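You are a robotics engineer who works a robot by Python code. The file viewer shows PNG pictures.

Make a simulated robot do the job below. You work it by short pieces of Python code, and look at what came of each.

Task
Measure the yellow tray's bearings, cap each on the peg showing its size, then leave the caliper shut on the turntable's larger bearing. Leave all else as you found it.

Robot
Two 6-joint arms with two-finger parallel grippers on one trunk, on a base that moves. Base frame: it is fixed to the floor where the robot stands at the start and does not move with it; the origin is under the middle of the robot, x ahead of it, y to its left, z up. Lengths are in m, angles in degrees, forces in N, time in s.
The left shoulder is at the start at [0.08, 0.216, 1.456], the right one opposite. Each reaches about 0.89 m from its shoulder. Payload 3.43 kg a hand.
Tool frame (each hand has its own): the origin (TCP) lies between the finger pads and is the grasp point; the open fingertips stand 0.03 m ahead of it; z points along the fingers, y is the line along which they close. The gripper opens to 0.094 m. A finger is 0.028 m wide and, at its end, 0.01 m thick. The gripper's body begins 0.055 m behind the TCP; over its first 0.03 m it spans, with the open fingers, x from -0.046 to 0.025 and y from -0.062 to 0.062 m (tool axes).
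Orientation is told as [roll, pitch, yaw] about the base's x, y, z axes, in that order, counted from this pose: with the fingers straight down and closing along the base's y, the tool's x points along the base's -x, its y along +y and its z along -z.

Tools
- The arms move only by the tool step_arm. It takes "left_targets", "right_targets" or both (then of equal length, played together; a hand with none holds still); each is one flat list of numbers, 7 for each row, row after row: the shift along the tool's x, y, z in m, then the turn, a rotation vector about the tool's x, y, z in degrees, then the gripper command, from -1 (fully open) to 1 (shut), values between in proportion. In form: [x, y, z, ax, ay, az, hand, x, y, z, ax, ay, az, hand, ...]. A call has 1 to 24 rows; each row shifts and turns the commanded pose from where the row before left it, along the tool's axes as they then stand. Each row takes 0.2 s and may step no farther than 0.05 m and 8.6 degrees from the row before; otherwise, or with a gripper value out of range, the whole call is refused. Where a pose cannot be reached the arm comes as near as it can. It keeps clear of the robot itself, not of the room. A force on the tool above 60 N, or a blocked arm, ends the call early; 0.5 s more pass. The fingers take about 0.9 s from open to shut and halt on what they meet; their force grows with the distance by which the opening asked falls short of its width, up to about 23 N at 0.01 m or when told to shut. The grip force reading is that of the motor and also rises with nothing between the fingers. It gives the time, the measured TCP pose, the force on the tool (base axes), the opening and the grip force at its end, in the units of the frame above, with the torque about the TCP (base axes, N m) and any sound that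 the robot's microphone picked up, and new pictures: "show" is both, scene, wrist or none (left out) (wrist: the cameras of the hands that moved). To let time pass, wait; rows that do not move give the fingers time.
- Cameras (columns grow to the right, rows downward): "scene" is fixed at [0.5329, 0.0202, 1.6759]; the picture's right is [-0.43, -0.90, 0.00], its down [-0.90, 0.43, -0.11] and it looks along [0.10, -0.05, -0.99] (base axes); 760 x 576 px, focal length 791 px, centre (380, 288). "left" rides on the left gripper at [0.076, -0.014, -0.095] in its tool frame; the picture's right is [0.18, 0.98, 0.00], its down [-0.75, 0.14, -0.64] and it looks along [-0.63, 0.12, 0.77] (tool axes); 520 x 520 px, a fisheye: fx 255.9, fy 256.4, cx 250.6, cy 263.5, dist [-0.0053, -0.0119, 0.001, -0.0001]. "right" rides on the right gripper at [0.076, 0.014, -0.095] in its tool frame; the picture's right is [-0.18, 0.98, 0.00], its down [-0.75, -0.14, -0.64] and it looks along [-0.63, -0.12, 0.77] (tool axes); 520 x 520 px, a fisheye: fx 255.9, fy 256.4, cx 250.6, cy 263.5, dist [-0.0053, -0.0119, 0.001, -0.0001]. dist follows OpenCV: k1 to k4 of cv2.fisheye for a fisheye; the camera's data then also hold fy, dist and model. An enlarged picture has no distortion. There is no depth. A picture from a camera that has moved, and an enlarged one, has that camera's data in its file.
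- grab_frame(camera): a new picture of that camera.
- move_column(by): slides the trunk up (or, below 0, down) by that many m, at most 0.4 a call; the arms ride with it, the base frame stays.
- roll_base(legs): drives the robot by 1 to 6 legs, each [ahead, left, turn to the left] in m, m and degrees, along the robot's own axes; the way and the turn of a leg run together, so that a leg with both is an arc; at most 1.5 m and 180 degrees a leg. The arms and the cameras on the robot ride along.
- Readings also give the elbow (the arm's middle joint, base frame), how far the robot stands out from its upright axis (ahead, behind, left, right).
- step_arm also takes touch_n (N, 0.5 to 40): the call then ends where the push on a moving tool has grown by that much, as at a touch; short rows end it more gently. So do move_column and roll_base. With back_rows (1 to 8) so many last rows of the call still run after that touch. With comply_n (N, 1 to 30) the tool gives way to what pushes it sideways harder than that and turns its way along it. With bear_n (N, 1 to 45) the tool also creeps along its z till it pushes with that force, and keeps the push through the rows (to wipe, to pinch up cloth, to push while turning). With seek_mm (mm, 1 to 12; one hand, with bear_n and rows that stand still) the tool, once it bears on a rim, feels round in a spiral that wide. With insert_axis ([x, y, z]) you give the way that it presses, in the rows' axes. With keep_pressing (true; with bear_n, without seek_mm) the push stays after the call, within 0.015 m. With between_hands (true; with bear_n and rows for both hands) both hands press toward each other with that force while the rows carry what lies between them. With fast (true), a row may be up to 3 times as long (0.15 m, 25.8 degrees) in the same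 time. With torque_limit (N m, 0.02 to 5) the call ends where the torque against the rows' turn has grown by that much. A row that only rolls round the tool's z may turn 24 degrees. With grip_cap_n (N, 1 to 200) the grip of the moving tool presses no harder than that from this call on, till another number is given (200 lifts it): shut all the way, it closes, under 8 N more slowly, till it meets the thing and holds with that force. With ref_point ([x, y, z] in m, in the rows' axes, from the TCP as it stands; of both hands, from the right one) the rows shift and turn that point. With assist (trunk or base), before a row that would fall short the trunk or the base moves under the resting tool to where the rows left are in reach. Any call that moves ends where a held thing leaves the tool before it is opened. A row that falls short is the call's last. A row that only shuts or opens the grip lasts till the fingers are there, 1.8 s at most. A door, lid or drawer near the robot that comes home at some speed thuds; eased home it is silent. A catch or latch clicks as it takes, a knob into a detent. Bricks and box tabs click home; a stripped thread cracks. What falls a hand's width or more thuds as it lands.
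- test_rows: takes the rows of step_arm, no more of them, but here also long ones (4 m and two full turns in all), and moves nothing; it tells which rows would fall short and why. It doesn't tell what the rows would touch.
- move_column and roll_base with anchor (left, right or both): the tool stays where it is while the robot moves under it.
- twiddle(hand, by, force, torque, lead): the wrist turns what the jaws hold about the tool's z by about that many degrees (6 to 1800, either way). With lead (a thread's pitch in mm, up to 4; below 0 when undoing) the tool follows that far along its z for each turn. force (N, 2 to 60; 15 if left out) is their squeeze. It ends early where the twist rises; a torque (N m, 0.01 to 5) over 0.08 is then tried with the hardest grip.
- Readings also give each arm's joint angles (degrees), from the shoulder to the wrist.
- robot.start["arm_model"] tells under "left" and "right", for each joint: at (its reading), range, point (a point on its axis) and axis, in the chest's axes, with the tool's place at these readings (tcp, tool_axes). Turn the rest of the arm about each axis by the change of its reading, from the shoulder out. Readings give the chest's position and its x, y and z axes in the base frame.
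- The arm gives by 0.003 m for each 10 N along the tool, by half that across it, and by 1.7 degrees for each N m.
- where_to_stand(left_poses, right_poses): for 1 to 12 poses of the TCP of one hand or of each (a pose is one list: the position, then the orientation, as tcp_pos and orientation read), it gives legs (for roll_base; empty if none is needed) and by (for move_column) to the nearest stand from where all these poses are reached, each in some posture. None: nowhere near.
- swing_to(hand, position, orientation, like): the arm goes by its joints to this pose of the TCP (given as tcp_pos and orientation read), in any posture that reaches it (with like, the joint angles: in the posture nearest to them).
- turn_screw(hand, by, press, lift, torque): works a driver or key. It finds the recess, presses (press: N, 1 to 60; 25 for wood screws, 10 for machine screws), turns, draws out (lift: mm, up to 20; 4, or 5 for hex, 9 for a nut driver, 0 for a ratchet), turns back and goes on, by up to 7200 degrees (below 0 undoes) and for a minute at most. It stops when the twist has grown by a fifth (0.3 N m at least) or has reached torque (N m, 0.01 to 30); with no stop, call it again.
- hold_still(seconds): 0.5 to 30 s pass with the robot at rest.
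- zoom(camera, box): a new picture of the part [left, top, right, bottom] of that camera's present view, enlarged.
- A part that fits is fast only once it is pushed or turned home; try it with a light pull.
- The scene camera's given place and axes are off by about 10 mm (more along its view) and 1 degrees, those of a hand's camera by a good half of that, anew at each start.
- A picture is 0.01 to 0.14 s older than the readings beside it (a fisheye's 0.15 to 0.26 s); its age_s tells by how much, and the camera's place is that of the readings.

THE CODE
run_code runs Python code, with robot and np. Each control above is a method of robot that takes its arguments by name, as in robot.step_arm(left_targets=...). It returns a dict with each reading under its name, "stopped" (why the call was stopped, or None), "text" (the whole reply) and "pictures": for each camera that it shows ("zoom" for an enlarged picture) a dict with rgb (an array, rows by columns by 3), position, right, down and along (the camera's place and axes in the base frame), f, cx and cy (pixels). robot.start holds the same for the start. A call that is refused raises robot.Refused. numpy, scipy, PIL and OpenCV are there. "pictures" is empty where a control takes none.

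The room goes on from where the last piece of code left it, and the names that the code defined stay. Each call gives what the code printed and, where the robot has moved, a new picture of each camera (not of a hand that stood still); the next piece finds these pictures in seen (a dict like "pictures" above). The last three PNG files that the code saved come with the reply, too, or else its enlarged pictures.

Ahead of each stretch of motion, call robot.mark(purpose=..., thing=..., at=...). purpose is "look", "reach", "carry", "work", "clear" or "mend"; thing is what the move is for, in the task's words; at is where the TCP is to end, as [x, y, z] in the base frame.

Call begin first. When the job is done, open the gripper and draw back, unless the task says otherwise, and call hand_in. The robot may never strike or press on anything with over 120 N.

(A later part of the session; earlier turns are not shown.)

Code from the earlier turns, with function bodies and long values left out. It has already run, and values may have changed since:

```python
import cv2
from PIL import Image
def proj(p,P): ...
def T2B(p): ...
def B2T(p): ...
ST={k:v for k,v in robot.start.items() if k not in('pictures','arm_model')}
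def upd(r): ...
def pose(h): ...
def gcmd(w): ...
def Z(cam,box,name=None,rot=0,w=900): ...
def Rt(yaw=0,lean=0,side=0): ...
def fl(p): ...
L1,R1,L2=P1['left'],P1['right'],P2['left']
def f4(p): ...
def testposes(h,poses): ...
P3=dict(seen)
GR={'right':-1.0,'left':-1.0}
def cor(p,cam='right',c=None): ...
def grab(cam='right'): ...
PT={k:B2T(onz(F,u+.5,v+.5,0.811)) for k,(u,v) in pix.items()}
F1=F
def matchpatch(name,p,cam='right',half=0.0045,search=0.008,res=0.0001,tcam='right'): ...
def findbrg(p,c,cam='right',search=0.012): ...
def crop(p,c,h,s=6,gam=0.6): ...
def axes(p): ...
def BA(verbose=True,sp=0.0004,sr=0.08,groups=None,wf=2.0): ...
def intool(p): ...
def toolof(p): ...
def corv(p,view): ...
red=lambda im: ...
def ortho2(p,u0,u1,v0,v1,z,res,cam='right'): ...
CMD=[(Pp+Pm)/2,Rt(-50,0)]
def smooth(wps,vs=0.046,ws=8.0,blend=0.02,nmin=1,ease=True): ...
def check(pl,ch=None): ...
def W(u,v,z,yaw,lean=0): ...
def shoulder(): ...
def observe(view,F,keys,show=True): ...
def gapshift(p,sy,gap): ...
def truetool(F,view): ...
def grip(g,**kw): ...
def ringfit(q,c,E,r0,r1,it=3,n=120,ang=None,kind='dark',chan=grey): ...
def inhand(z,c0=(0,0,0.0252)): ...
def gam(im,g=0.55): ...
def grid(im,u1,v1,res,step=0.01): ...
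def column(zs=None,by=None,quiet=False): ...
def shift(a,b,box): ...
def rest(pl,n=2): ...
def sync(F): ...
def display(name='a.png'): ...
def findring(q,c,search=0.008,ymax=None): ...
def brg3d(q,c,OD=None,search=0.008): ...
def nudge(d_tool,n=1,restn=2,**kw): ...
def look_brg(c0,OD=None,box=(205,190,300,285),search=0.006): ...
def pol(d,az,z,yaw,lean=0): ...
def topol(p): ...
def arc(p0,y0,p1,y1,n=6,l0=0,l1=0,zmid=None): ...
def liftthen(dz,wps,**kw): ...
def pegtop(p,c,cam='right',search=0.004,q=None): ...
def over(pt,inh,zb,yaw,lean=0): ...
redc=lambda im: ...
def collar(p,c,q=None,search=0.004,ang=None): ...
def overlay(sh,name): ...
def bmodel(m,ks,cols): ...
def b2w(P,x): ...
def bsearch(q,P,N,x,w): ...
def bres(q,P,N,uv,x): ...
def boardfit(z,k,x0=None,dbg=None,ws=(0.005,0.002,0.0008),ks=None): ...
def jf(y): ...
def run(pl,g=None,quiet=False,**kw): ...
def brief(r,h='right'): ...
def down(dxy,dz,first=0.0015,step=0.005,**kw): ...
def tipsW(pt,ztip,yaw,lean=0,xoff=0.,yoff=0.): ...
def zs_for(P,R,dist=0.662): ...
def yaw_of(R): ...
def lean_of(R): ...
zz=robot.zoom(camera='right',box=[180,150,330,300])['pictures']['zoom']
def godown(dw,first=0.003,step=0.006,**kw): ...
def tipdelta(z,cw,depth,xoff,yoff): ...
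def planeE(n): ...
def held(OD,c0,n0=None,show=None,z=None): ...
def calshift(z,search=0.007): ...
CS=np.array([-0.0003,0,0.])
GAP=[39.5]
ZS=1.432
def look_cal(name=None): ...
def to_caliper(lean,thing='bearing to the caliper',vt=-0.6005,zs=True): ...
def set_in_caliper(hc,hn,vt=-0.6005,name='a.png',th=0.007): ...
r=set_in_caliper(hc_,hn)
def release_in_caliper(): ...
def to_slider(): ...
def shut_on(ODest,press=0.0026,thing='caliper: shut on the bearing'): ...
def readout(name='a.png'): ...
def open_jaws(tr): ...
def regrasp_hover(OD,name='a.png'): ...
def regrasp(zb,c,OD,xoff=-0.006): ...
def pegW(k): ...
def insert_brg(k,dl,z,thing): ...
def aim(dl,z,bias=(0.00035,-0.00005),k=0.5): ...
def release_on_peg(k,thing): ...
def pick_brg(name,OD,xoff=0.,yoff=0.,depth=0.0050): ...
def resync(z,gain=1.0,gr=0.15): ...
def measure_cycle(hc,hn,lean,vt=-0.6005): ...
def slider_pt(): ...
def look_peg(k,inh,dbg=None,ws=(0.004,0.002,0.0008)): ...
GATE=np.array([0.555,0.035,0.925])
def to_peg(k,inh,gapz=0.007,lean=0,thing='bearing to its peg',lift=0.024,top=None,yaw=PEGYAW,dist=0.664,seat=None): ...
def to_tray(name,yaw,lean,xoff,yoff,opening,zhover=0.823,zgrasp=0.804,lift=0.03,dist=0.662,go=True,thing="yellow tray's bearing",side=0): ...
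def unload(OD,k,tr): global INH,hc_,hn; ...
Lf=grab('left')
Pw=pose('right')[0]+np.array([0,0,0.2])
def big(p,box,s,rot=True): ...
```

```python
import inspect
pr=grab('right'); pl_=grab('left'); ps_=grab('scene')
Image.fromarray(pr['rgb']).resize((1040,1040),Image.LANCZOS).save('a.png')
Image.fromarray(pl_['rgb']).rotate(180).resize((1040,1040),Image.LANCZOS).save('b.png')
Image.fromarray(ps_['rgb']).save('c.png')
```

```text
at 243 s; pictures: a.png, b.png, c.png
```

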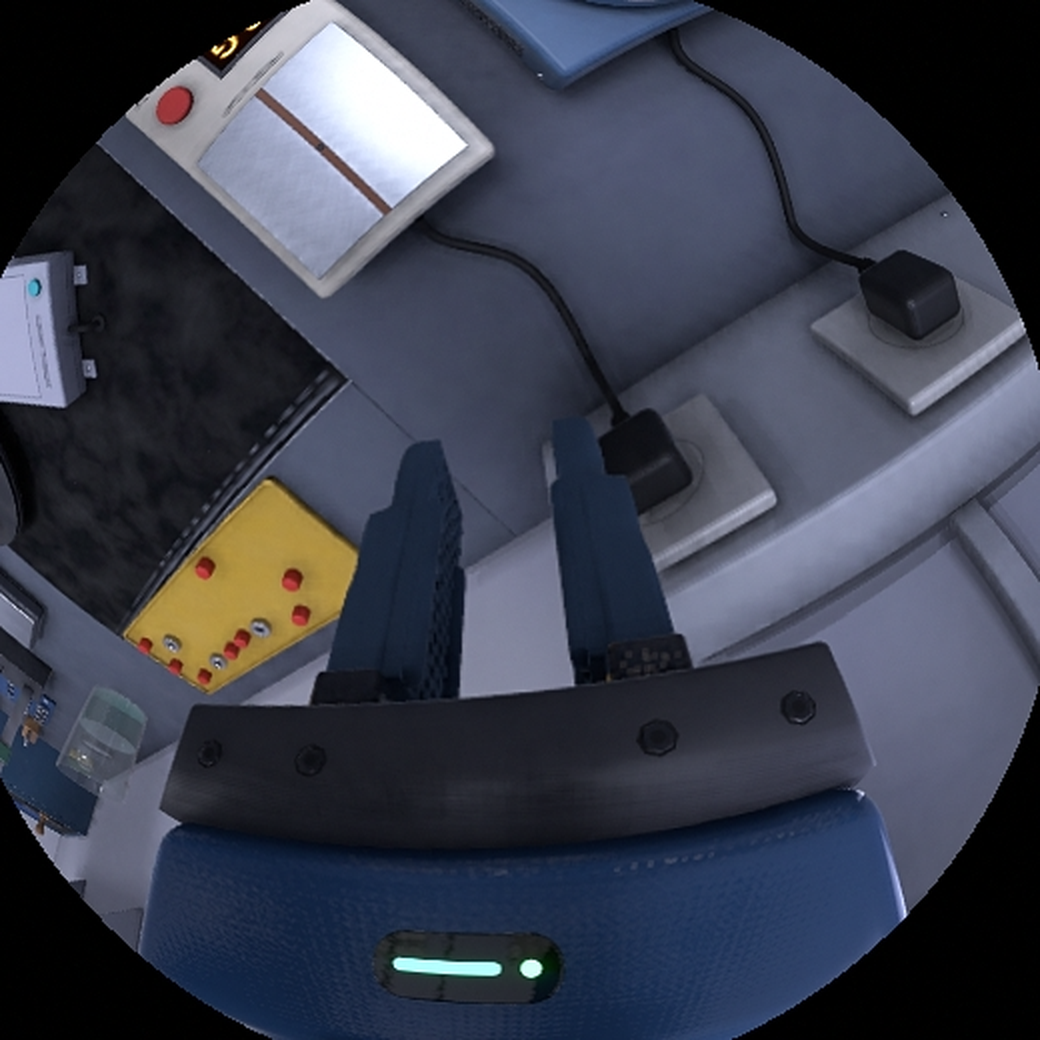

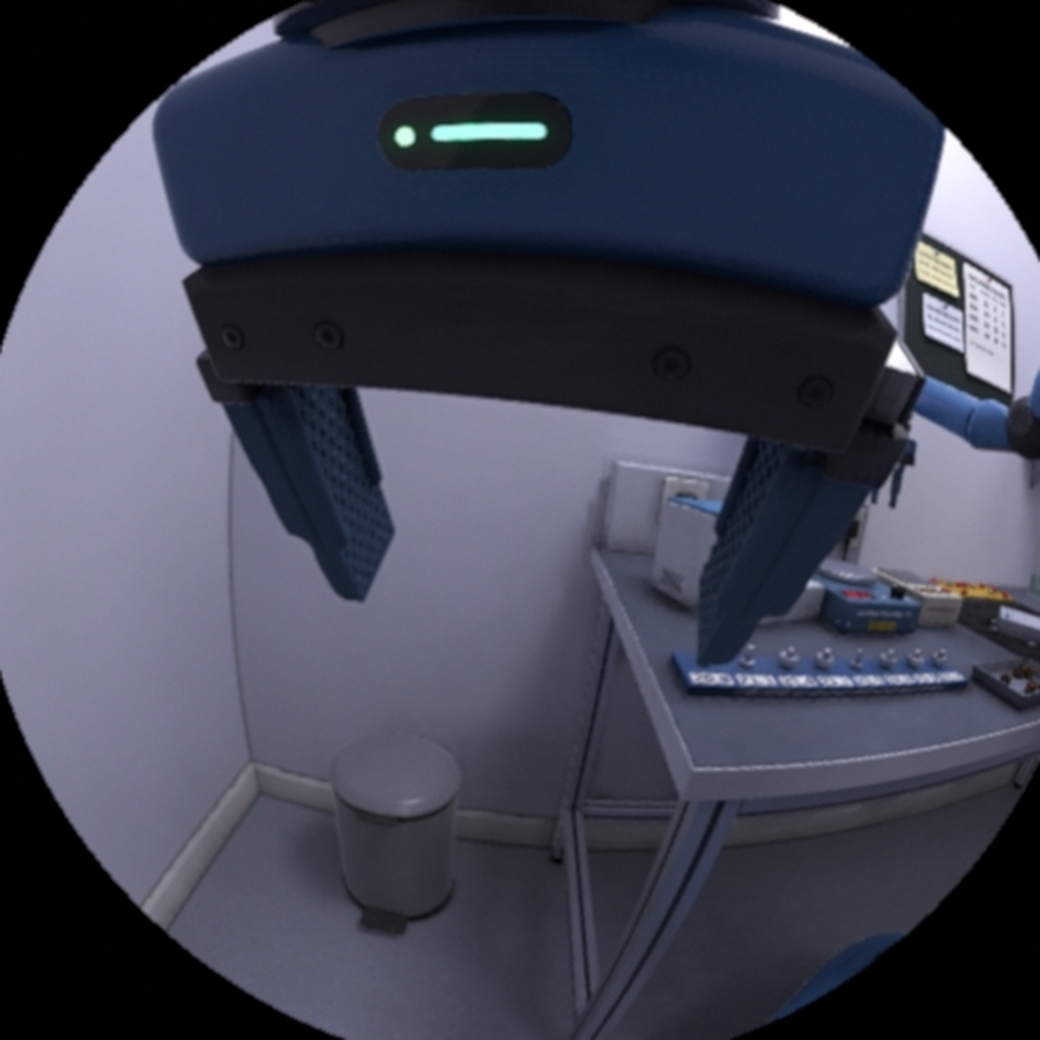

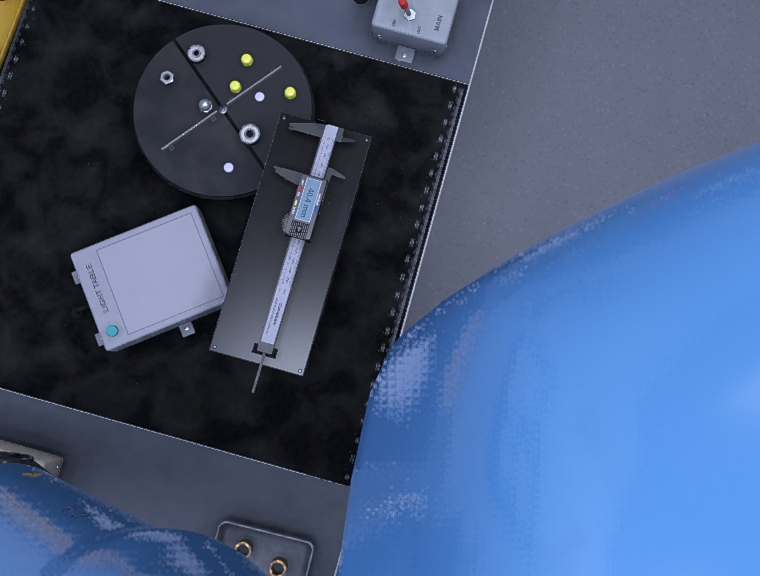

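```python
def to_tray2(name,yaw,lean,xoff,yoff,opening,zhover=0.827,zgrasp=0.804,lift=0.03,dist=0.662,go=True,thing="yellow tray's bearing",side=0,mend=False,back=0.05):
    Rg=Rt(yaw,lean,side); Pg=T2B([PT[name][0],PT[name][1],zgrasp])-Rg@np.array([xoff,yoff,0.03])
    zs=zs_for(Pg,Rg,dist); by=min(0,zs-ST['chest position'][2])
    Ph=Pg+np.array([0,0,zhover-zgrasp])
    ph=B2T(Ph); d,az=topol(ph)
    Pp=pol(d-back,az,ph[2]+0.014-by,0)[0]; pp=B2T(Pp)
    p=B2T(CMD[0]); y0=yaw_of(CMD[1]); l0=lean_of(CMD[1]); wps=[]
    if mend:
        p0=np.array([0.79,p[1]-0.01,p[2]]); wps=[W(*p0,y0-5,l0)]; y0-=5
    else:
        p0=np.array([p[0],p[1],max(p[2]+lift+0.02,0.915)])
        if p[1]>0.1: y0=min(y0,62); wps=[W(*GATE,y0,l0)]; p0=np.array(GATE)
    via=np.array([0.775,-0.37,max(0.93,p0[2]+0.6*(pp[2]-p0[2]))])
    f=0.45 if mend else 0.75
    yv=y0+(yaw-y0)*f
    wps+=arc(p0,y0,via,yv,n=5,l0=l0,l1=lean*f,zmid=0.93)+arc(via,yv,pp,yaw,n=3,l0=lean*f,l1=lean); wps[-1]=(Pp,Rg)
    pl=smooth(wps,blend=0.02,ws=8.3) if mend else liftthen(lift,wps,blend=0.015,ws=8.3)
    ck=check(pl); print('zs',round(zs,3),'by',round(by,3),ck)
    wr=np.array([B2T(P-R[:,2]*0.205) for P,R in pl]); m=wr[:,1]>-0.35
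    print('wrist max u left of -0.35:',wr[m][3 if mend else 0:,0].max().round(3),'end',wr[-1].round(3))
    if not go: return pl
    if ck['err']>1 or ck['q6min']<-113.5: raise Exception('not run')
    robot.mark(purpose='mend' if mend else 'reach',thing=thing,at=fl(Pg))
    g0=GR['right']; gs=[g0]*3+[gcmd(opening)]*(len(pl)-3)
    if len(pl)>24: n=len(pl)-24; run(pl[:max(n,2)],gs[:max(n,2)],quiet=True); pl=pl[max(n,2):]; gs=gs[max(n,2):]
    r=run(pl,gs)
    if r['stopped']: raise Exception('stopped')
    if mend: robot.mark(purpose='reach',thing=thing,at=fl(Pg))
    if by<-0.003: column(by=by)
    r=run(rest(smooth([(Ph,Rg)],vs=0.02)))
    if r['stopped']: raise Exception('stopped')
pl=to_tray2('b5',-93,0,-0.001,0,0.029,zhover=0.827,dist=0.665,side=3,mend=True,go=False)
for P,R in pl: print(B2T(P).round(3),round(yaw_of(R)))
print(testposes('right',pl))
```

```text
zs 1.252 by -0.181 {'n': 11, 'q1': (np.float64(23.0), np.float64(57.0)), 'q2min': np.float64(16.0), 'q4': (np.float64(68.0), np.float64(102.0)), 'q6min': np.float64(-115.0), 'q7': (np.float64(40.0), np.float64(68.0)), 'err': 26.6}
wrist max u left of -0.35: 0.79 end [ 0.876 -0.526  1.256]
[ 0.847 -0.205  0.992] -32
[ 0.804 -0.211  0.993] -34
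[ 0.791 -0.242  0.999] -40
[ 0.79  -0.285  1.009] -47
[ 0.784 -0.328  1.018] -54
[ 0.78  -0.369  1.027] -61
[ 0.805 -0.402  1.034] -69
[ 0.832 -0.436  1.039] -76
[ 0.857 -0.473  1.044] -83
[ 0.879 -0.511  1.05 ] -90
[ 0.887 -0.526  1.052] -93
right hand would fall short: row 3, 4, 5, 6 (row 3: joint 5 at its end (1 is at the shoulder); short by 0.012 m and 2.0 degrees; another posture of the arm reaches the last pose; with assist the robot looks for a place from which the rows are in reach)
at 243 s; pictures: scene
```

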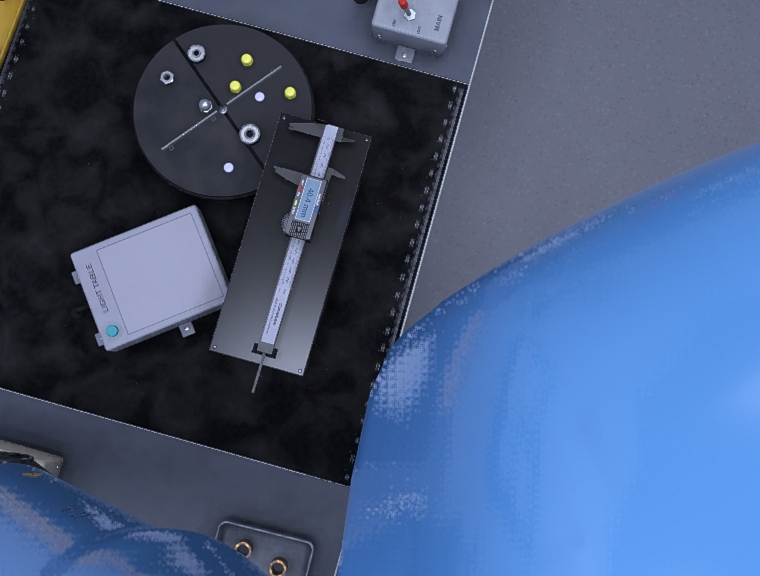

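```python
def to_tray2(name,yaw,lean,xoff,yoff,opening,zhover=0.827,zgrasp=0.804,lift=0.03,dist=0.662,go=True,thing="yellow tray's bearing",side=0,mend=False,back=0.05):
    Rg=Rt(yaw,lean,side); Pg=T2B([PT[name][0],PT[name][1],zgrasp])-Rg@np.array([xoff,yoff,0.03])
    zs=zs_for(Pg,Rg,dist); by=min(0,zs-ST['chest position'][2])
    Ph=Pg+np.array([0,0,zhover-zgrasp])
    ph=B2T(Ph); d,az=topol(ph)
    Pp=pol(d-back,az,ph[2]+0.014-by,0)[0]; pp=B2T(Pp)
    p=B2T(CMD[0]); y0=yaw_of(CMD[1]); l0=lean_of(CMD[1]); wps=[]
    if mend:
        p0=np.array([0.795,p[1]-0.01,0.962]); wps=[W(*p0,y0-5,l0)]; y0-=5
    else:
        p0=np.array([p[0],p[1],max(p[2]+lift+0.02,0.915)])
        if p[1]>0.1: y0=min(y0,62); wps=[W(*GATE,y0,l0)]; p0=np.array(GATE)
    via=np.array([0.79,-0.37,0.955])
    f=0.45 if mend else 0.75
    yv=y0+(yaw-y0)*f
    wps+=arc(p0,y0,via,yv,n=5,l0=l0,l1=lean*f,zmid=0.93)+arc(via,yv,pp,yaw,n=3,l0=lean*f,l1=lean); wps[-1]=(Pp,Rg)
    pl=smooth(wps,blend=0.02,ws=8.3) if mend else liftthen(lift,wps,blend=0.015,ws=8.3)
    ck=check(pl); print('zs',round(zs,3),'by',round(by,3),ck)
    wr=np.array([B2T(P-R[:,2]*0.205) for P,R in pl]); m=wr[:,1]>-0.35
    print('wrist max u left of -0.35:',wr[m][3 if mend else 0:,0].max().round(3),'end',wr[-1].round(3))
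    if not go: return pl
    if ck['err']>1 or ck['q6min']<-113.5: raise Exception('not run')
    robot.mark(purpose='mend' if mend else 'reach',thing=thing,at=fl(Pg))
    g0=GR['right']; gs=[g0]*3+[gcmd(opening)]*(len(pl)-3)
    if len(pl)>24: n=len(pl)-24; run(pl[:max(n,2)],gs[:max(n,2)],quiet=True); pl=pl[max(n,2):]; gs=gs[max(n,2):]
    r=run(pl,gs)
    if r['stopped']: raise Exception('stopped')
    if mend: robot.mark(purpose='reach',thing=thing,at=fl(Pg))
    if by<-0.003: column(by=by)
    r=run(rest(smooth([(Ph,Rg)],vs=0.02)))
    if r['stopped']: raise Exception('stopped')
pl=to_tray2('b5',-93,0,-0.001,0,0.029,zhover=0.827,dist=0.665,side=3,mend=True,go=False)
for P,R in pl: print(B2T(P).round(3),round(yaw_of(R)))
t=testposes('right',pl); print(t)
```

```text
zs 1.252 by -0.181 {'n': 11, 'q1': (np.float64(24.0), np.float64(57.0)), 'q2min': np.float64(16.0), 'q4': (np.float64(68.0), np.float64(93.0)), 'q6min': np.float64(-110.1), 'q7': (np.float64(40.0), np.float64(68.0)), 'err': 0.0}
wrist max u left of -0.35: 0.799 end [ 0.876 -0.526  1.256]
[ 0.849 -0.205  0.983] -32
[ 0.807 -0.211  0.967] -35
[ 0.798 -0.245  0.961] -41
[ 0.799 -0.29   0.959] -48
[ 0.796 -0.335  0.957] -55
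[ 0.796 -0.376  0.96 ] -63
[ 0.82  -0.407  0.981] -70
[ 0.843 -0.441  1.002] -77
[ 0.863 -0.475  1.023] -84
[ 0.88  -0.512  1.044] -90
[ 0.887 -0.526  1.052] -93
every row is in reach
at 243 s; pictures: scene
```

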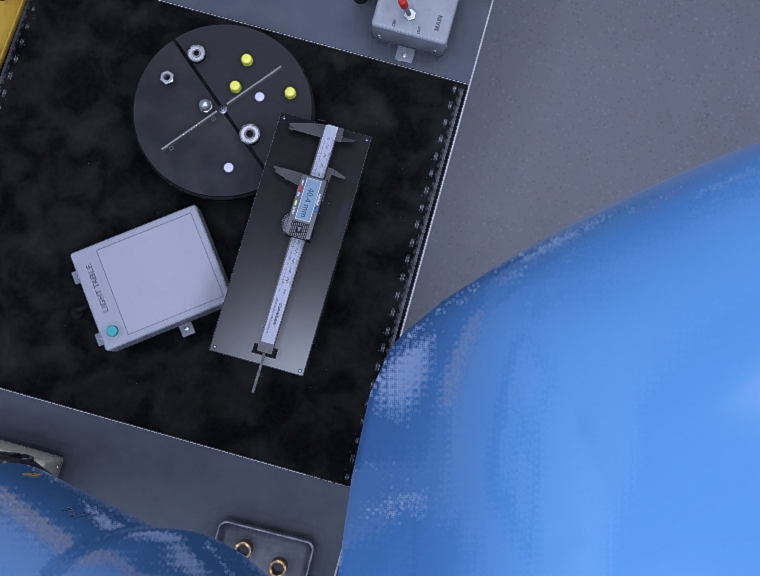

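```python
Rg=Rt(-93,0,3); Pg=T2B([PT['b5'][0],PT['b5'][1],0.804])-Rg@np.array([-0.001,0,0.03])
robot.mark(purpose='mend',thing="clear of the wall, on to the yellow tray's bearing",at=fl(pl[-1][0]))
r=run(pl,[gcmd(0.029)]*len(pl))
assert not r['stopped']
robot.mark(purpose='reach',thing="yellow tray's bearing",at=fl(Pg))
r=column(by=-0.181)
upd(robot.hold_still(seconds=0.5))
p=grab()
Image.fromarray(grid(gam(ortho2(p,0.82,1.04,-0.76,-0.42,0.800,0.0004)),1.04,-0.42,0.0004,0.02)).save('a.png')
```

```text
t 246.0 uvz [ 0.8888 -0.5216  1.0532] rpy [  3.   -0.1 -93. ] F [ 0.2  0.3 -1.1] gap 0.0291 zs 1.4314 q [57, 42, 0, 68, 1, -107, 68] ['the right wrist leant on something, up to 9 N']
   meas-cmd mm [1.6 4.7 1.5]
t 248.8 uvz [ 0.8886 -0.5213  0.8725] rpy [  3.1  -0.2 -92.8] F [-0.  -0.3 -0.2] gap 0.0291 zs 1.2531 q [57, 41, 0, 68, 1, -107, 68] []
   meas-cmd mm [ 1.4  5.  -0.9]
at 249 s; pictures: scene, right, left, a.png
```

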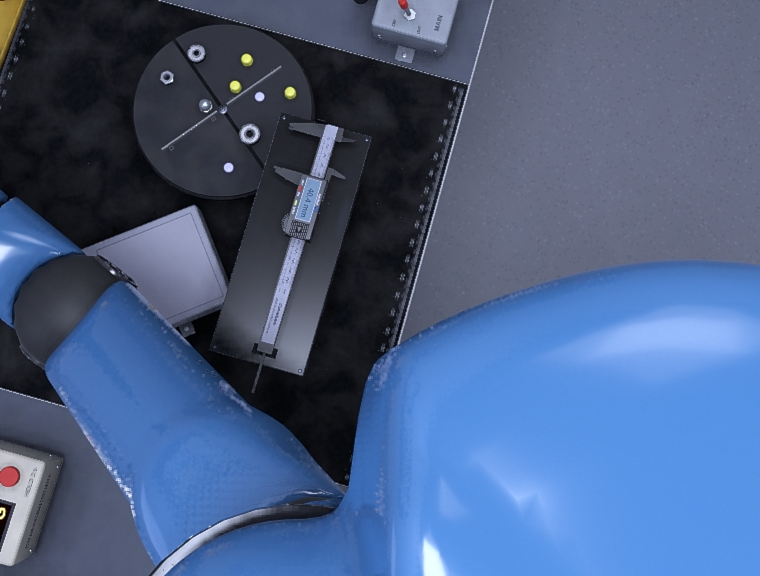

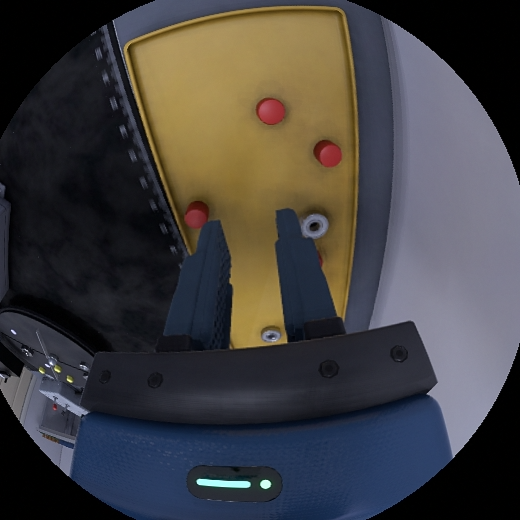

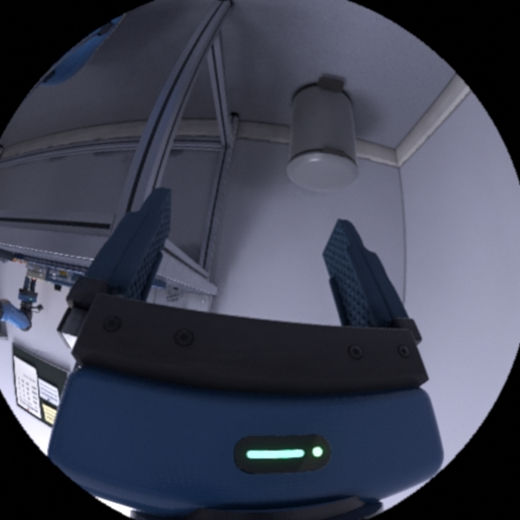

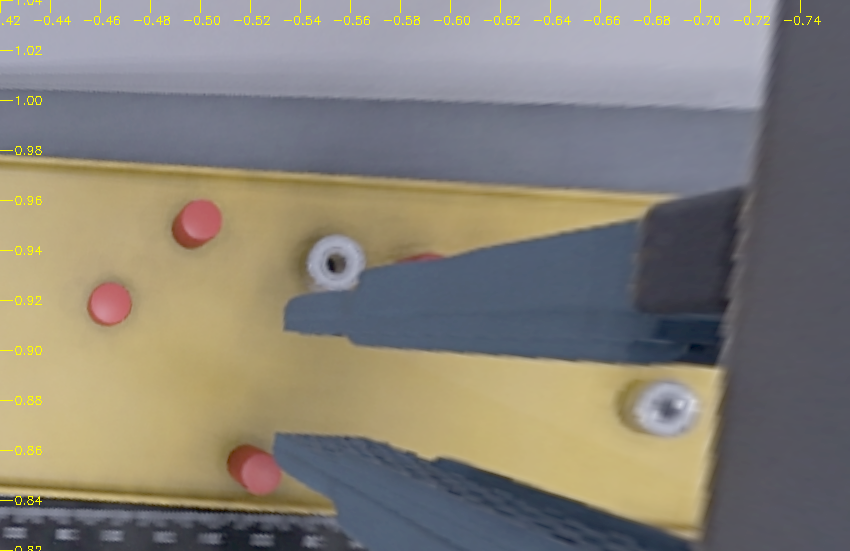

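```python
resync(p,1.0)
Ph=Pg+np.array([0,0,0.023])
r=run(rest(smooth([(Ph,Rg)],vs=0.02)))
zz=robot.zoom(camera='right',box=[205,180,300,275])['pictures']['zoom']
c,r2,e2=brg3d(cor(zz),T2B(PT['b5']),21.1,0.006); print(B2T(c),'expected',PT['b5'],round(r2*1000,3),round(e2*1000,3))
print((B2T(tipdelta(zz,c,0.0045,-0.001,0))*1000).round(1))
Image.fromarray(zz['rgb']).save('a.png')
```

```text
t 250.6 uvz [ 0.9325 -0.5468  0.859 ] rpy [  3.   -0.1 -92.8] F [-0.4  0.7  0.3] gap 0.0291 zs 1.2531 q [57, 52, 0, 45, 1, -94, 68] []
   meas-cmd mm [-0.1  0.5  2. ]
[ 0.9333 -0.5485  0.8093] expected [ 0.9341 -0.5484  0.809 ] 9.05 0.001
[ -0.9  -0.3 -23.5]
at 251 s; pictures: scene, right, a.png
```

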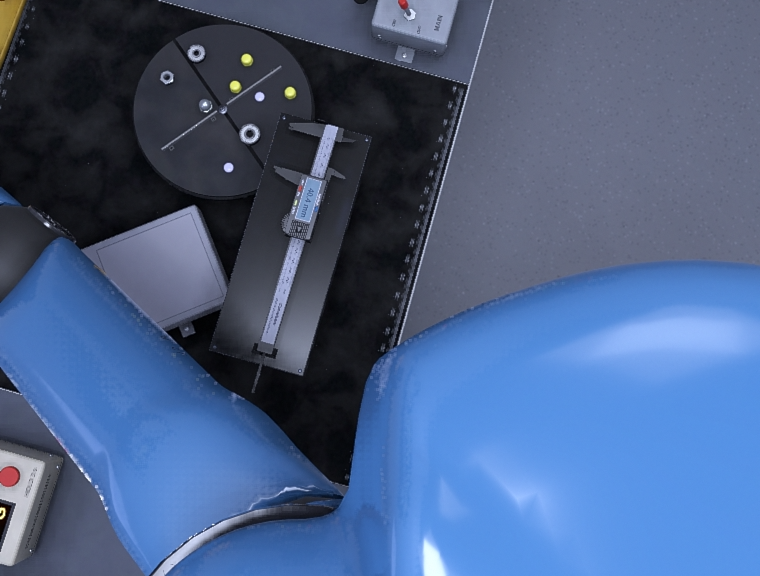

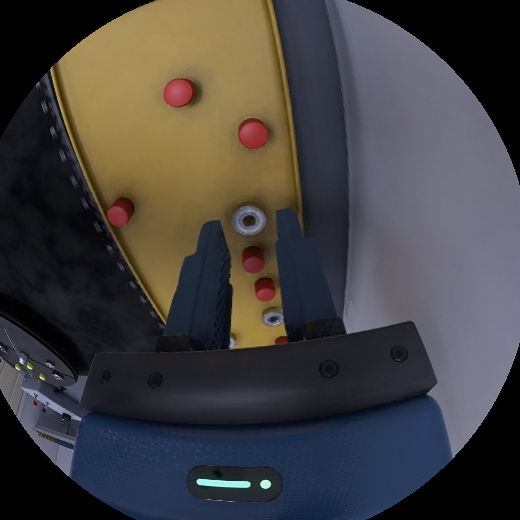

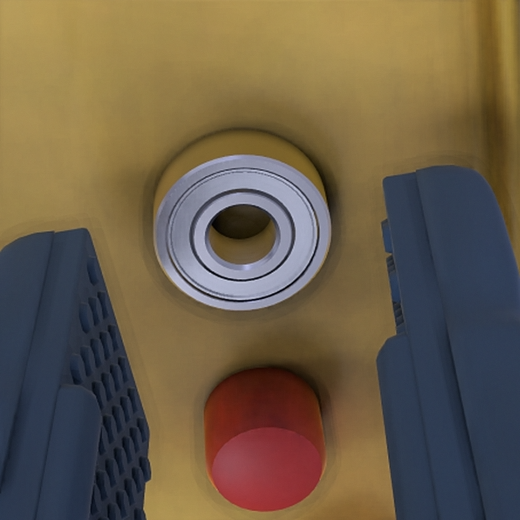

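```python
hc_,hn=pick_brg('b5',21.1,-0.001,0,0.004)
hc_,hn=held(21.1,hc_,n0=[0,0,1],show='b.png')
```

```text
b5 [ 0.9333 -0.5485  0.8093] expected [ 0.9341 -0.5484  0.809 ] 9.05 0.0
move mm [ -0.9  -0.3 -23. ]
t 251.9 uvz [ 0.9321 -0.5481  0.8352] rpy [  3.   -0.1 -92.8] F [-0.1  0.6  1.5] gap 0.0291 zs 1.2531 q [57, 52, 0, 40, 1, -90, 68] []
   meas-cmd mm [ 0.4 -0.6  0.6]
t 252.7 uvz [ 0.932  -0.548   0.8352] rpy [  3.   -0.1 -92.8] F [-0.3  0.4  1.3] gap 0.0202 zs 1.2531 q [57, 52, 0, 40, 1, -90, 68] []
held mm [-1.12  0.05 25.33] tilt deg [ 0.1 -2.3] err 0.002 | with expected tilt [-1.19  0.05 25.44] [ 0. -3.] 0.032
held mm [-1.12  0.05 25.34] tilt deg [ 0.1 -2.3] err 0.003 | with expected tilt [-0.78  0.13 24.82] [0. 0.] 0.069
at 253 s; pictures: scene, right, b.png
```

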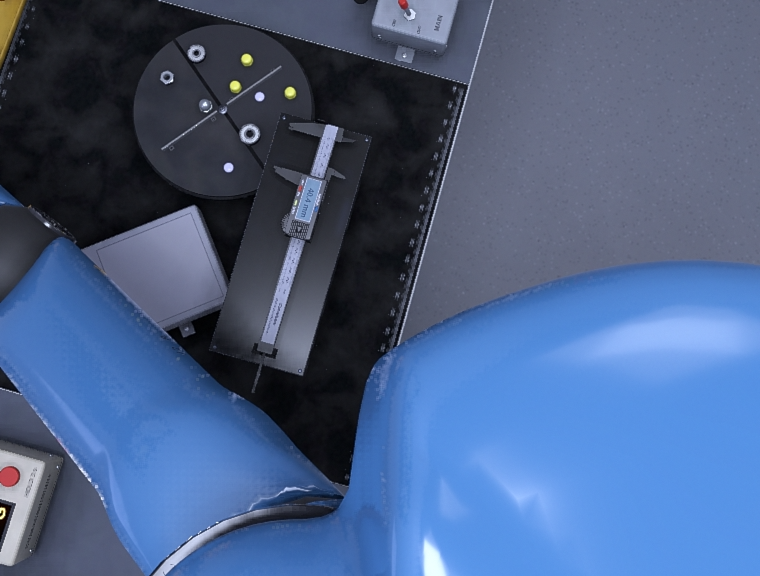

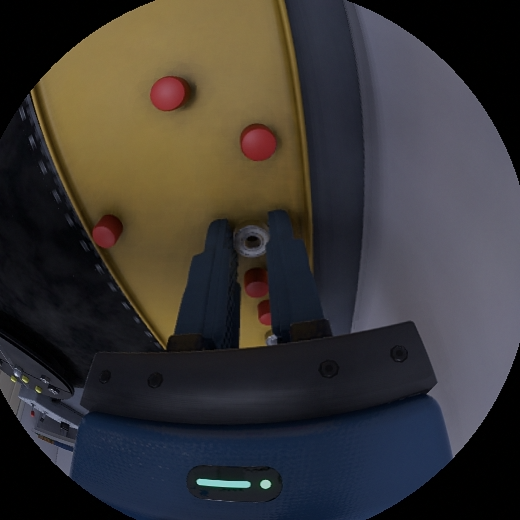

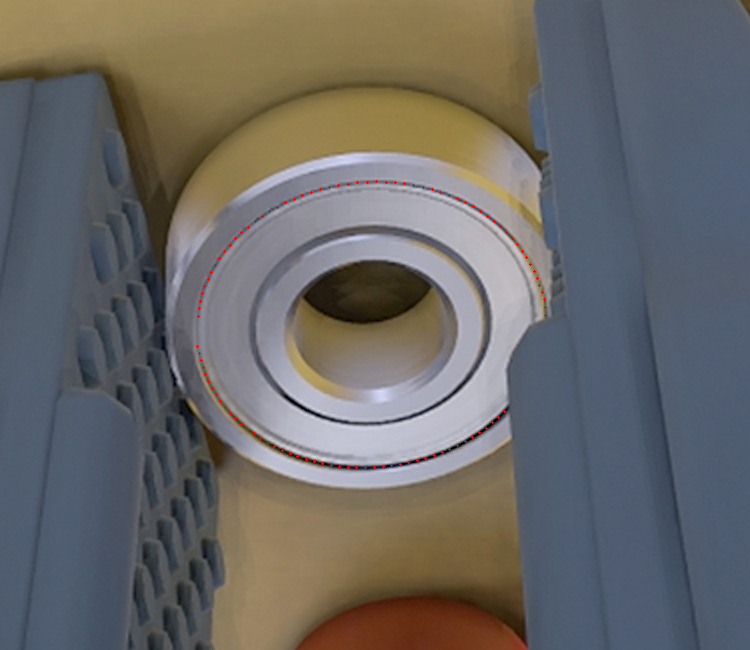

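```python
def measure_cycle2(OD,hc,hn,lean,vt=-0.6005,back=0.055):
    g_tray=ST['right_finger_gap']
    tgt=np.array([0.4895,vt,0])+CS
    robot.mark(purpose='carry',thing='bearing to the caliper',at=fl(tipsW(tgt,0.873,-92,lean)[0]))
    if back:
        p=B2T(CMD[0]); d,az=topol(p)
        pl=liftthen(0.02,[(pol(d-back,az,p[2]+0.04,0)[0],CMD[1])],vs=0.03); r=run(pl,quiet=True)
        assert not r['stopped']
    r=to_caliper(lean,vt=vt); assert not r['stopped']
    hc,hn=held(OD,hc,n0=hn)
    r=set_in_caliper(hc,hn,vt=vt,name=None)
    zb=B2T(pose('right')[0]+pose('right')[1]@(hc+hn*0.007))[2]
    if zb>0.873: look_cal('b.png'); raise Exception('stopped high')
    z,s,m=look_cal('b.png')
    if m>0.7: CS[:]=0.5*(CS+s)
    release_in_caliper(); to_slider()
    tr=shut_on(g_tray*1000+0.9,0.0033); readout(); return tr
resync(grab(),0.4)
TR=measure_cycle2(21.1,hc_,hn,0)
```

```text
t 257.3 uvz [ 0.8822 -0.5237  1.052 ] rpy [  3.   -0.1 -92.8] F [ 0.1  0.3 -0.7] gap 0.0202 zs 1.428 q [57, 41, 0, 70, 1, -108, 68] []
   meas-cmd mm [0.4 0.6 2.5]
{'n': 12, 'q1': (np.float64(59.0), np.float64(99.0)), 'q2min': np.float64(-0.0), 'q4': (np.float64(73.0), np.float64(108.0)), 'q6min': np.float64(-113.6), 'q7': (np.float64(25.0), np.float64(66.0)), 'err': 0.0}
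Traceback (most recent call last):
  File "code101", line 20, in <module>
    TR=measure_cycle2(21.1,hc_,hn,0)
  File "code101", line 10, in measure_cycle2
    r=to_caliper(lean,vt=vt); assert not r['stopped']
  File "code72", line 16, in to_caliper
    if ck['err']>1 or ck['q6min']<-113.5: raise Exception('out of reach')
                                          ^^^^^^^^^^^^^^^^^^^^^^^^^^^^^^^
Exception: out of reach
at 257 s; pictures: scene, right, left
```

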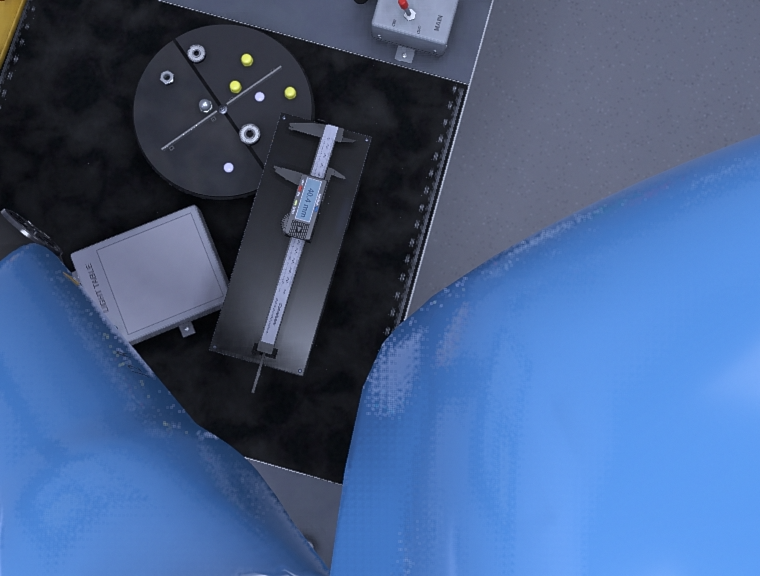

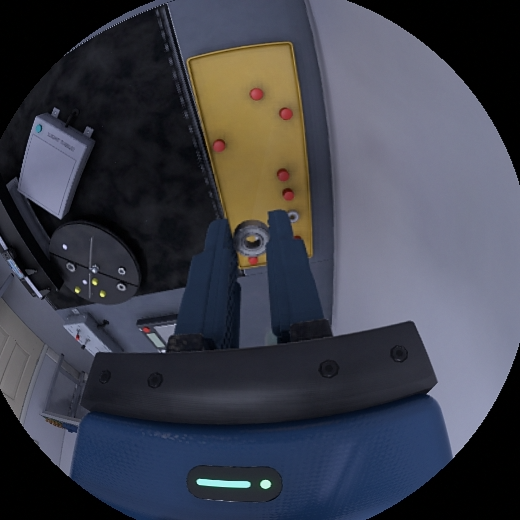

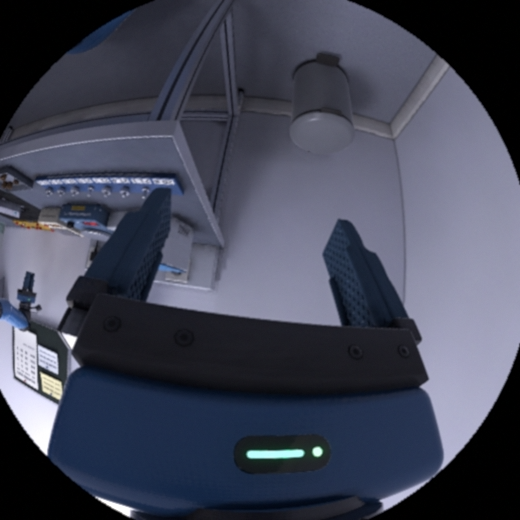

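```python
def to_caliper(lean,thing='bearing to the caliper',vt=-0.6005,zs=True):
    tgt=np.array([0.4895,vt,0])+CS
    robot.mark(purpose='carry',thing=thing,at=fl(tipsW(tgt,0.873,-92,lean)[0]))
    if zs and ST['chest position'][2]<ZS-0.01: column(zs=ZS+0.003)
    p=B2T(CMD[0]); Pa,Ra=tipsW(tgt+[0.018,0.004,0],0.900,-92,lean); pa=B2T(Pa)
    wps=arc(p,yaw_of(CMD[1]),pa,-92,n=6,l0=lean_of(CMD[1]),l1=lean)
    if p[2]>pa[2]+0.03:
        for i in range(5): wps[i][0][2]=pa[2]+(p[2]-pa[2])*(1-(i+1)/6)**1.6
    pl=smooth(wps,blend=0.012,ws=8.3); pl+=[tipsW(tgt+[0.006,0.001,0],0.895,-92,lean),tipsW(tgt,0.890,-92,lean)]
    ck=check(pl); print(ck)
    if ck['err']>1 or ck['q6min']<-113.5: raise Exception('out of reach')
    return run(rest(pl))
TR=measure_cycle2(21.1,hc_,hn,0,back=0)
```

```text
{'n': 12, 'q1': (np.float64(59.0), np.float64(99.0)), 'q2min': np.float64(-0.0), 'q4': (np.float64(73.0), np.float64(108.0)), 'q6min': np.float64(-110.6), 'q7': (np.float64(25.0), np.float64(66.0)), 'err': 0.0}
t 260.3 uvz [ 0.4911 -0.5978  0.9253] rpy [  0.   -0.1 -91.8] F [ 0.2  0.3 -0.6] gap 0.0202 zs 1.428 q [98, 0, 0, 108, 0, -108, 25] []
   meas-cmd mm [1.5 1.7 5.3]
held mm [-1.03  0.07 25.15] tilt deg [ 0.3 -2.2] err 0.019 | with expected tilt [-1.01  0.07 25.1 ] [ 0.1 -2.3] 0.011
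caliper shift mm [0.3 1.4 0. ] 0.91 pic-cmd [1.8 1.2 3.2]
move mm [ -1.6  -0.7 -22. ]
t 262.3 uvz [ 0.4885 -0.5997  0.9036] rpy [  0.1  -0.1 -91.9] F [-0.9  0.8  1.6] gap 0.02 zs 1.428 q [99, -1, 0, 105, 0, -104, 25] ["stopped in row 6 (right hand): the force on the tool changed by as much as was asked; the commanded pose now lies on the row's line, as far along as the tool got"]
   meas-cmd mm [-0. -0.  0.]
bearing bottom z 0.8715
caliper shift mm [0. 2. 0.] 0.9 pic-cmd [-0.1  0.2 -1.8]
t 263.0 uvz [ 0.4884 -0.6006  0.9022] rpy [  0.1  -0.1 -91.9] F [ 1.  -0.1 -0.6] gap 0.0233 zs 1.428 q [99, -1, 0, 105, 0, -104, 25] []
t 264.6 uvz [ 0.4555 -0.556   0.9261] rpy [  0.1  -0.4 -91.9] F [-0.5  0.3  0.6] gap 0.0382 zs 1.428 q [101, -9, 0, 117, 0, -108, 22] []
   meas-cmd mm [ 0.1 -2.6  0.1]
t 265.6 uvz [ 0.4549 -0.5537  0.9125] rpy [  0.   -0.3 -91.8] F [ 0.2 -1.1 -0.4] gap 0.0382 zs 1.428 q [101, -9, 0, 115, 0, -106, 22] []
   meas-cmd mm [-0.4 -0.3  0. ]
t 266.3 uvz [ 0.455  -0.5536  0.9122] rpy [  0.   -0.4 -91.8] F [-1.  -0.6 -0.7] gap 0.0259 zs 1.428 q [101, -9, 0, 115, 0, -106, 22] []
t 268.2 uvz [ 0.4539 -0.5741  0.9112] rpy [  0.    0.1 -91.9] F [-1.   6.8  2.4] gap 0.0259 zs 1.4283 q [103, -6, 0, 112, 0, -106, 21] []
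   meas-cmd mm [-0.6  1.9 -1.3]
at 268 s; pictures: scene, right, b.png, a.png
```

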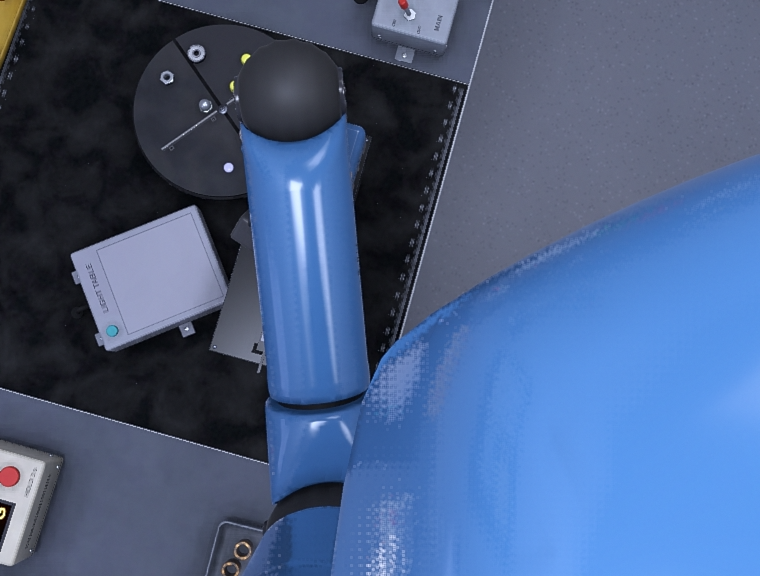

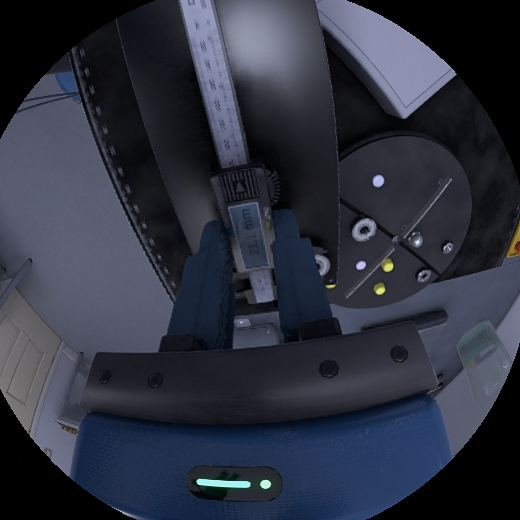

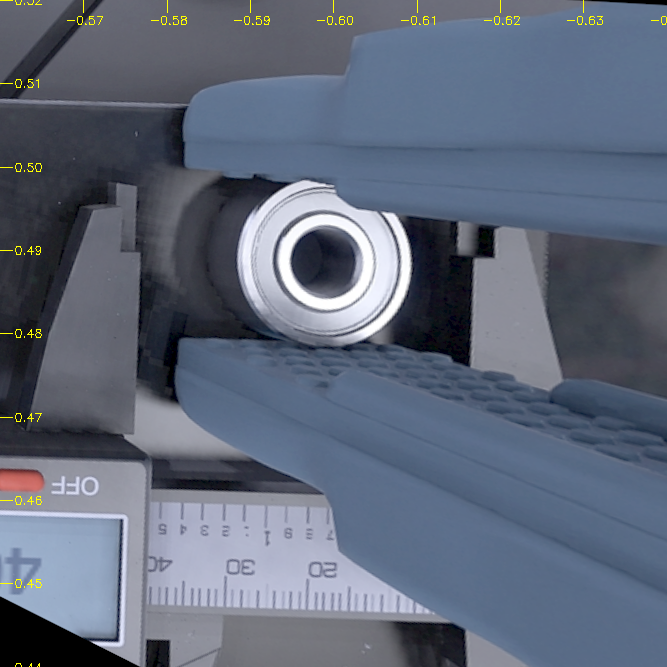

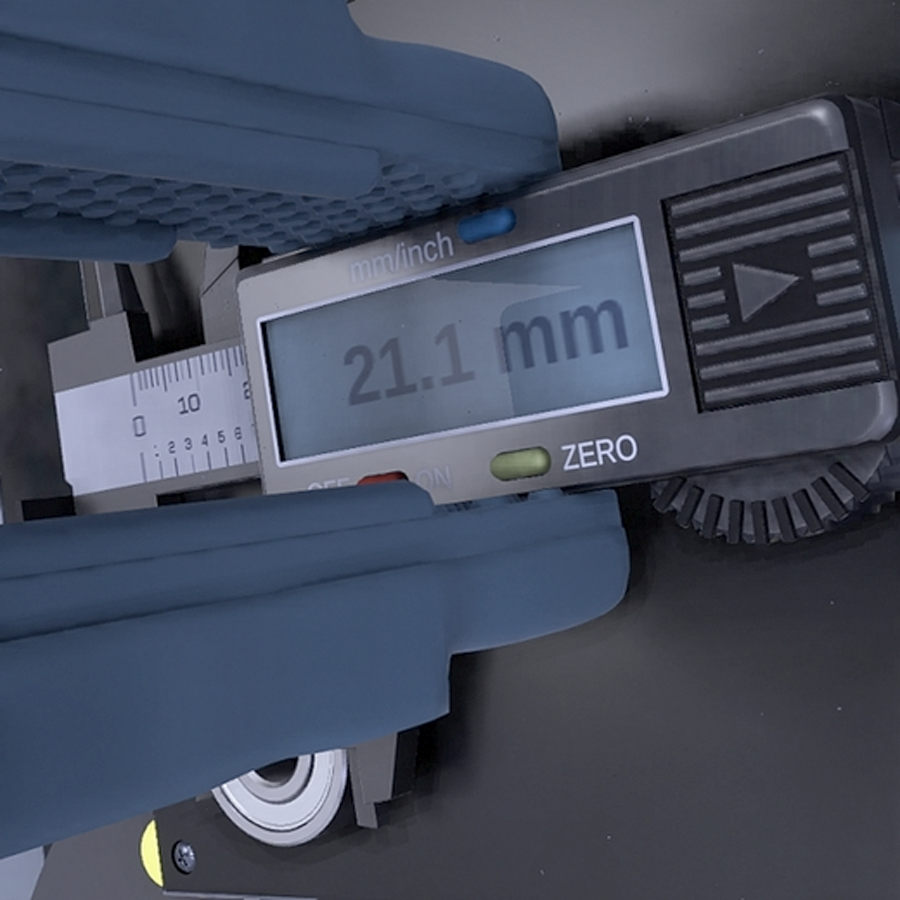

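```python
print([pegW(k).round(3) for k in range(8)])
dl2=unload(21.1,6,TR+0.0005)
```

```text
[array([ 0.48 , -0.016,  0.819]), array([0.482, 0.029, 0.819]), array([0.484, 0.074, 0.819]), array([0.486, 0.119, 0.819]), array([0.488, 0.164, 0.819]), array([0.49 , 0.209, 0.819]), array([0.491, 0.254, 0.819]), array([0.493, 0.299, 0.819])]
t 269.3 uvz [ 0.4564 -0.5536  0.9114] rpy [  0.   -0.3 -91.9] F [ 0.1 -0.2  0.5] gap 0.0259 zs 1.4295 q [101, -9, 0, 115, 0, -106, 22] []
   meas-cmd mm [ 1.  -0.7 -1.1]
t 270.3 uvz [ 0.4564 -0.5535  0.9112] rpy [  0.   -0.3 -91.9] F [0.7 0.4 0.5] gap 0.0328 zs 1.4295 q [101, -9, 0, 115, 0, -106, 22] []
t 272.2 uvz [ 0.4886 -0.5998  0.9187] rpy [  0.    0.1 -91.9] F [-0.  -0.6  0.2] gap 0.0264 zs 1.4295 q [99, 0, 0, 107, 0, -107, 25] []
   meas-cmd mm [-0.3  1.   0.7]
caliper shift mm [0.7 4.  0. ] 0.89 pic-cmd [ 0.2  2.  -1.1]
bearing [ 0.4885 -0.6054  0.8764] groove 8.949 0.002 from beam 27.4 from jaw 9.6
move mm [ -0.1  -1.5 -15.6]
t 273.5 uvz [ 0.4897 -0.6036  0.9019] rpy [  0.    0.1 -91.9] F [-0.2  1.1  0.4] gap 0.0263 zs 1.4295 q [99, 0, 0, 104, 0, -104, 25] []
   meas-cmd mm [ 0.9 -1.8 -0.4]
t 274.3 uvz [ 0.4897 -0.6035  0.9019] rpy [  0.    0.  -91.9] F [0.1 1.1 0.2] gap 0.0202 zs 1.4295 q [99, 0, 0, 104, 0, -104, 25] []
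held mm [-4.89 -0.02 23.97] tilt deg [0.2 0.4] err 0.01 | with expected tilt [-5.06 -0.07 24.2 ] [-0.  0.] 0.003
{'n': 29, 'q1': (np.float64(-43.0), np.float64(99.0)), 'q2min': np.float64(-0.0), 'q4': (np.float64(49.0), np.float64(109.0)), 'q6min': np.float64(-108.6), 'q7': (np.float64(-13.0), np.float64(25.0)), 'err': 0.0} column 0
t 282.6 uvz [0.4883 0.2459 0.8709] rpy [ 0.  -0.1 87.7] F [ 0.2 -0.6  0.2] gap 0.0202 zs 1.4286 q [-44, 33, 0, 51, 0, -84, -12] []
   meas-cmd mm [-2.9 -3.1 -1.1]
peg-held mm [-2.55 -3.34  4.42] fit 0.08 199 board shift [ 1.1 -0.3  0.2] [ 0.09  0.2  -0.17] pic-cmd [2.8 2.3 2.4]
aim mm [-1.39 -2.04] e [3.  2.5 1.7]
t 284.3 uvz [0.4923 0.2486 0.8492] rpy [ 0.  -0.1 87.7] F [-1.5 -0.6  0.5] gap 0.0202 zs 1.4286 q [-43, 36, 0, 43, 0, -78, -12] []
   meas-cmd mm [-1.  -1.6 -1.9]
peg-held mm [  0.42   0.23 -14.96] fit 0.1 168 board shift [1.2 0.5 0.2] [ 0.03 -0.05 -0.2 ] pic-cmd [0.5 0.7 0.9]
at 285 s; pictures: scene, right, d.png, b.png, a.png
```

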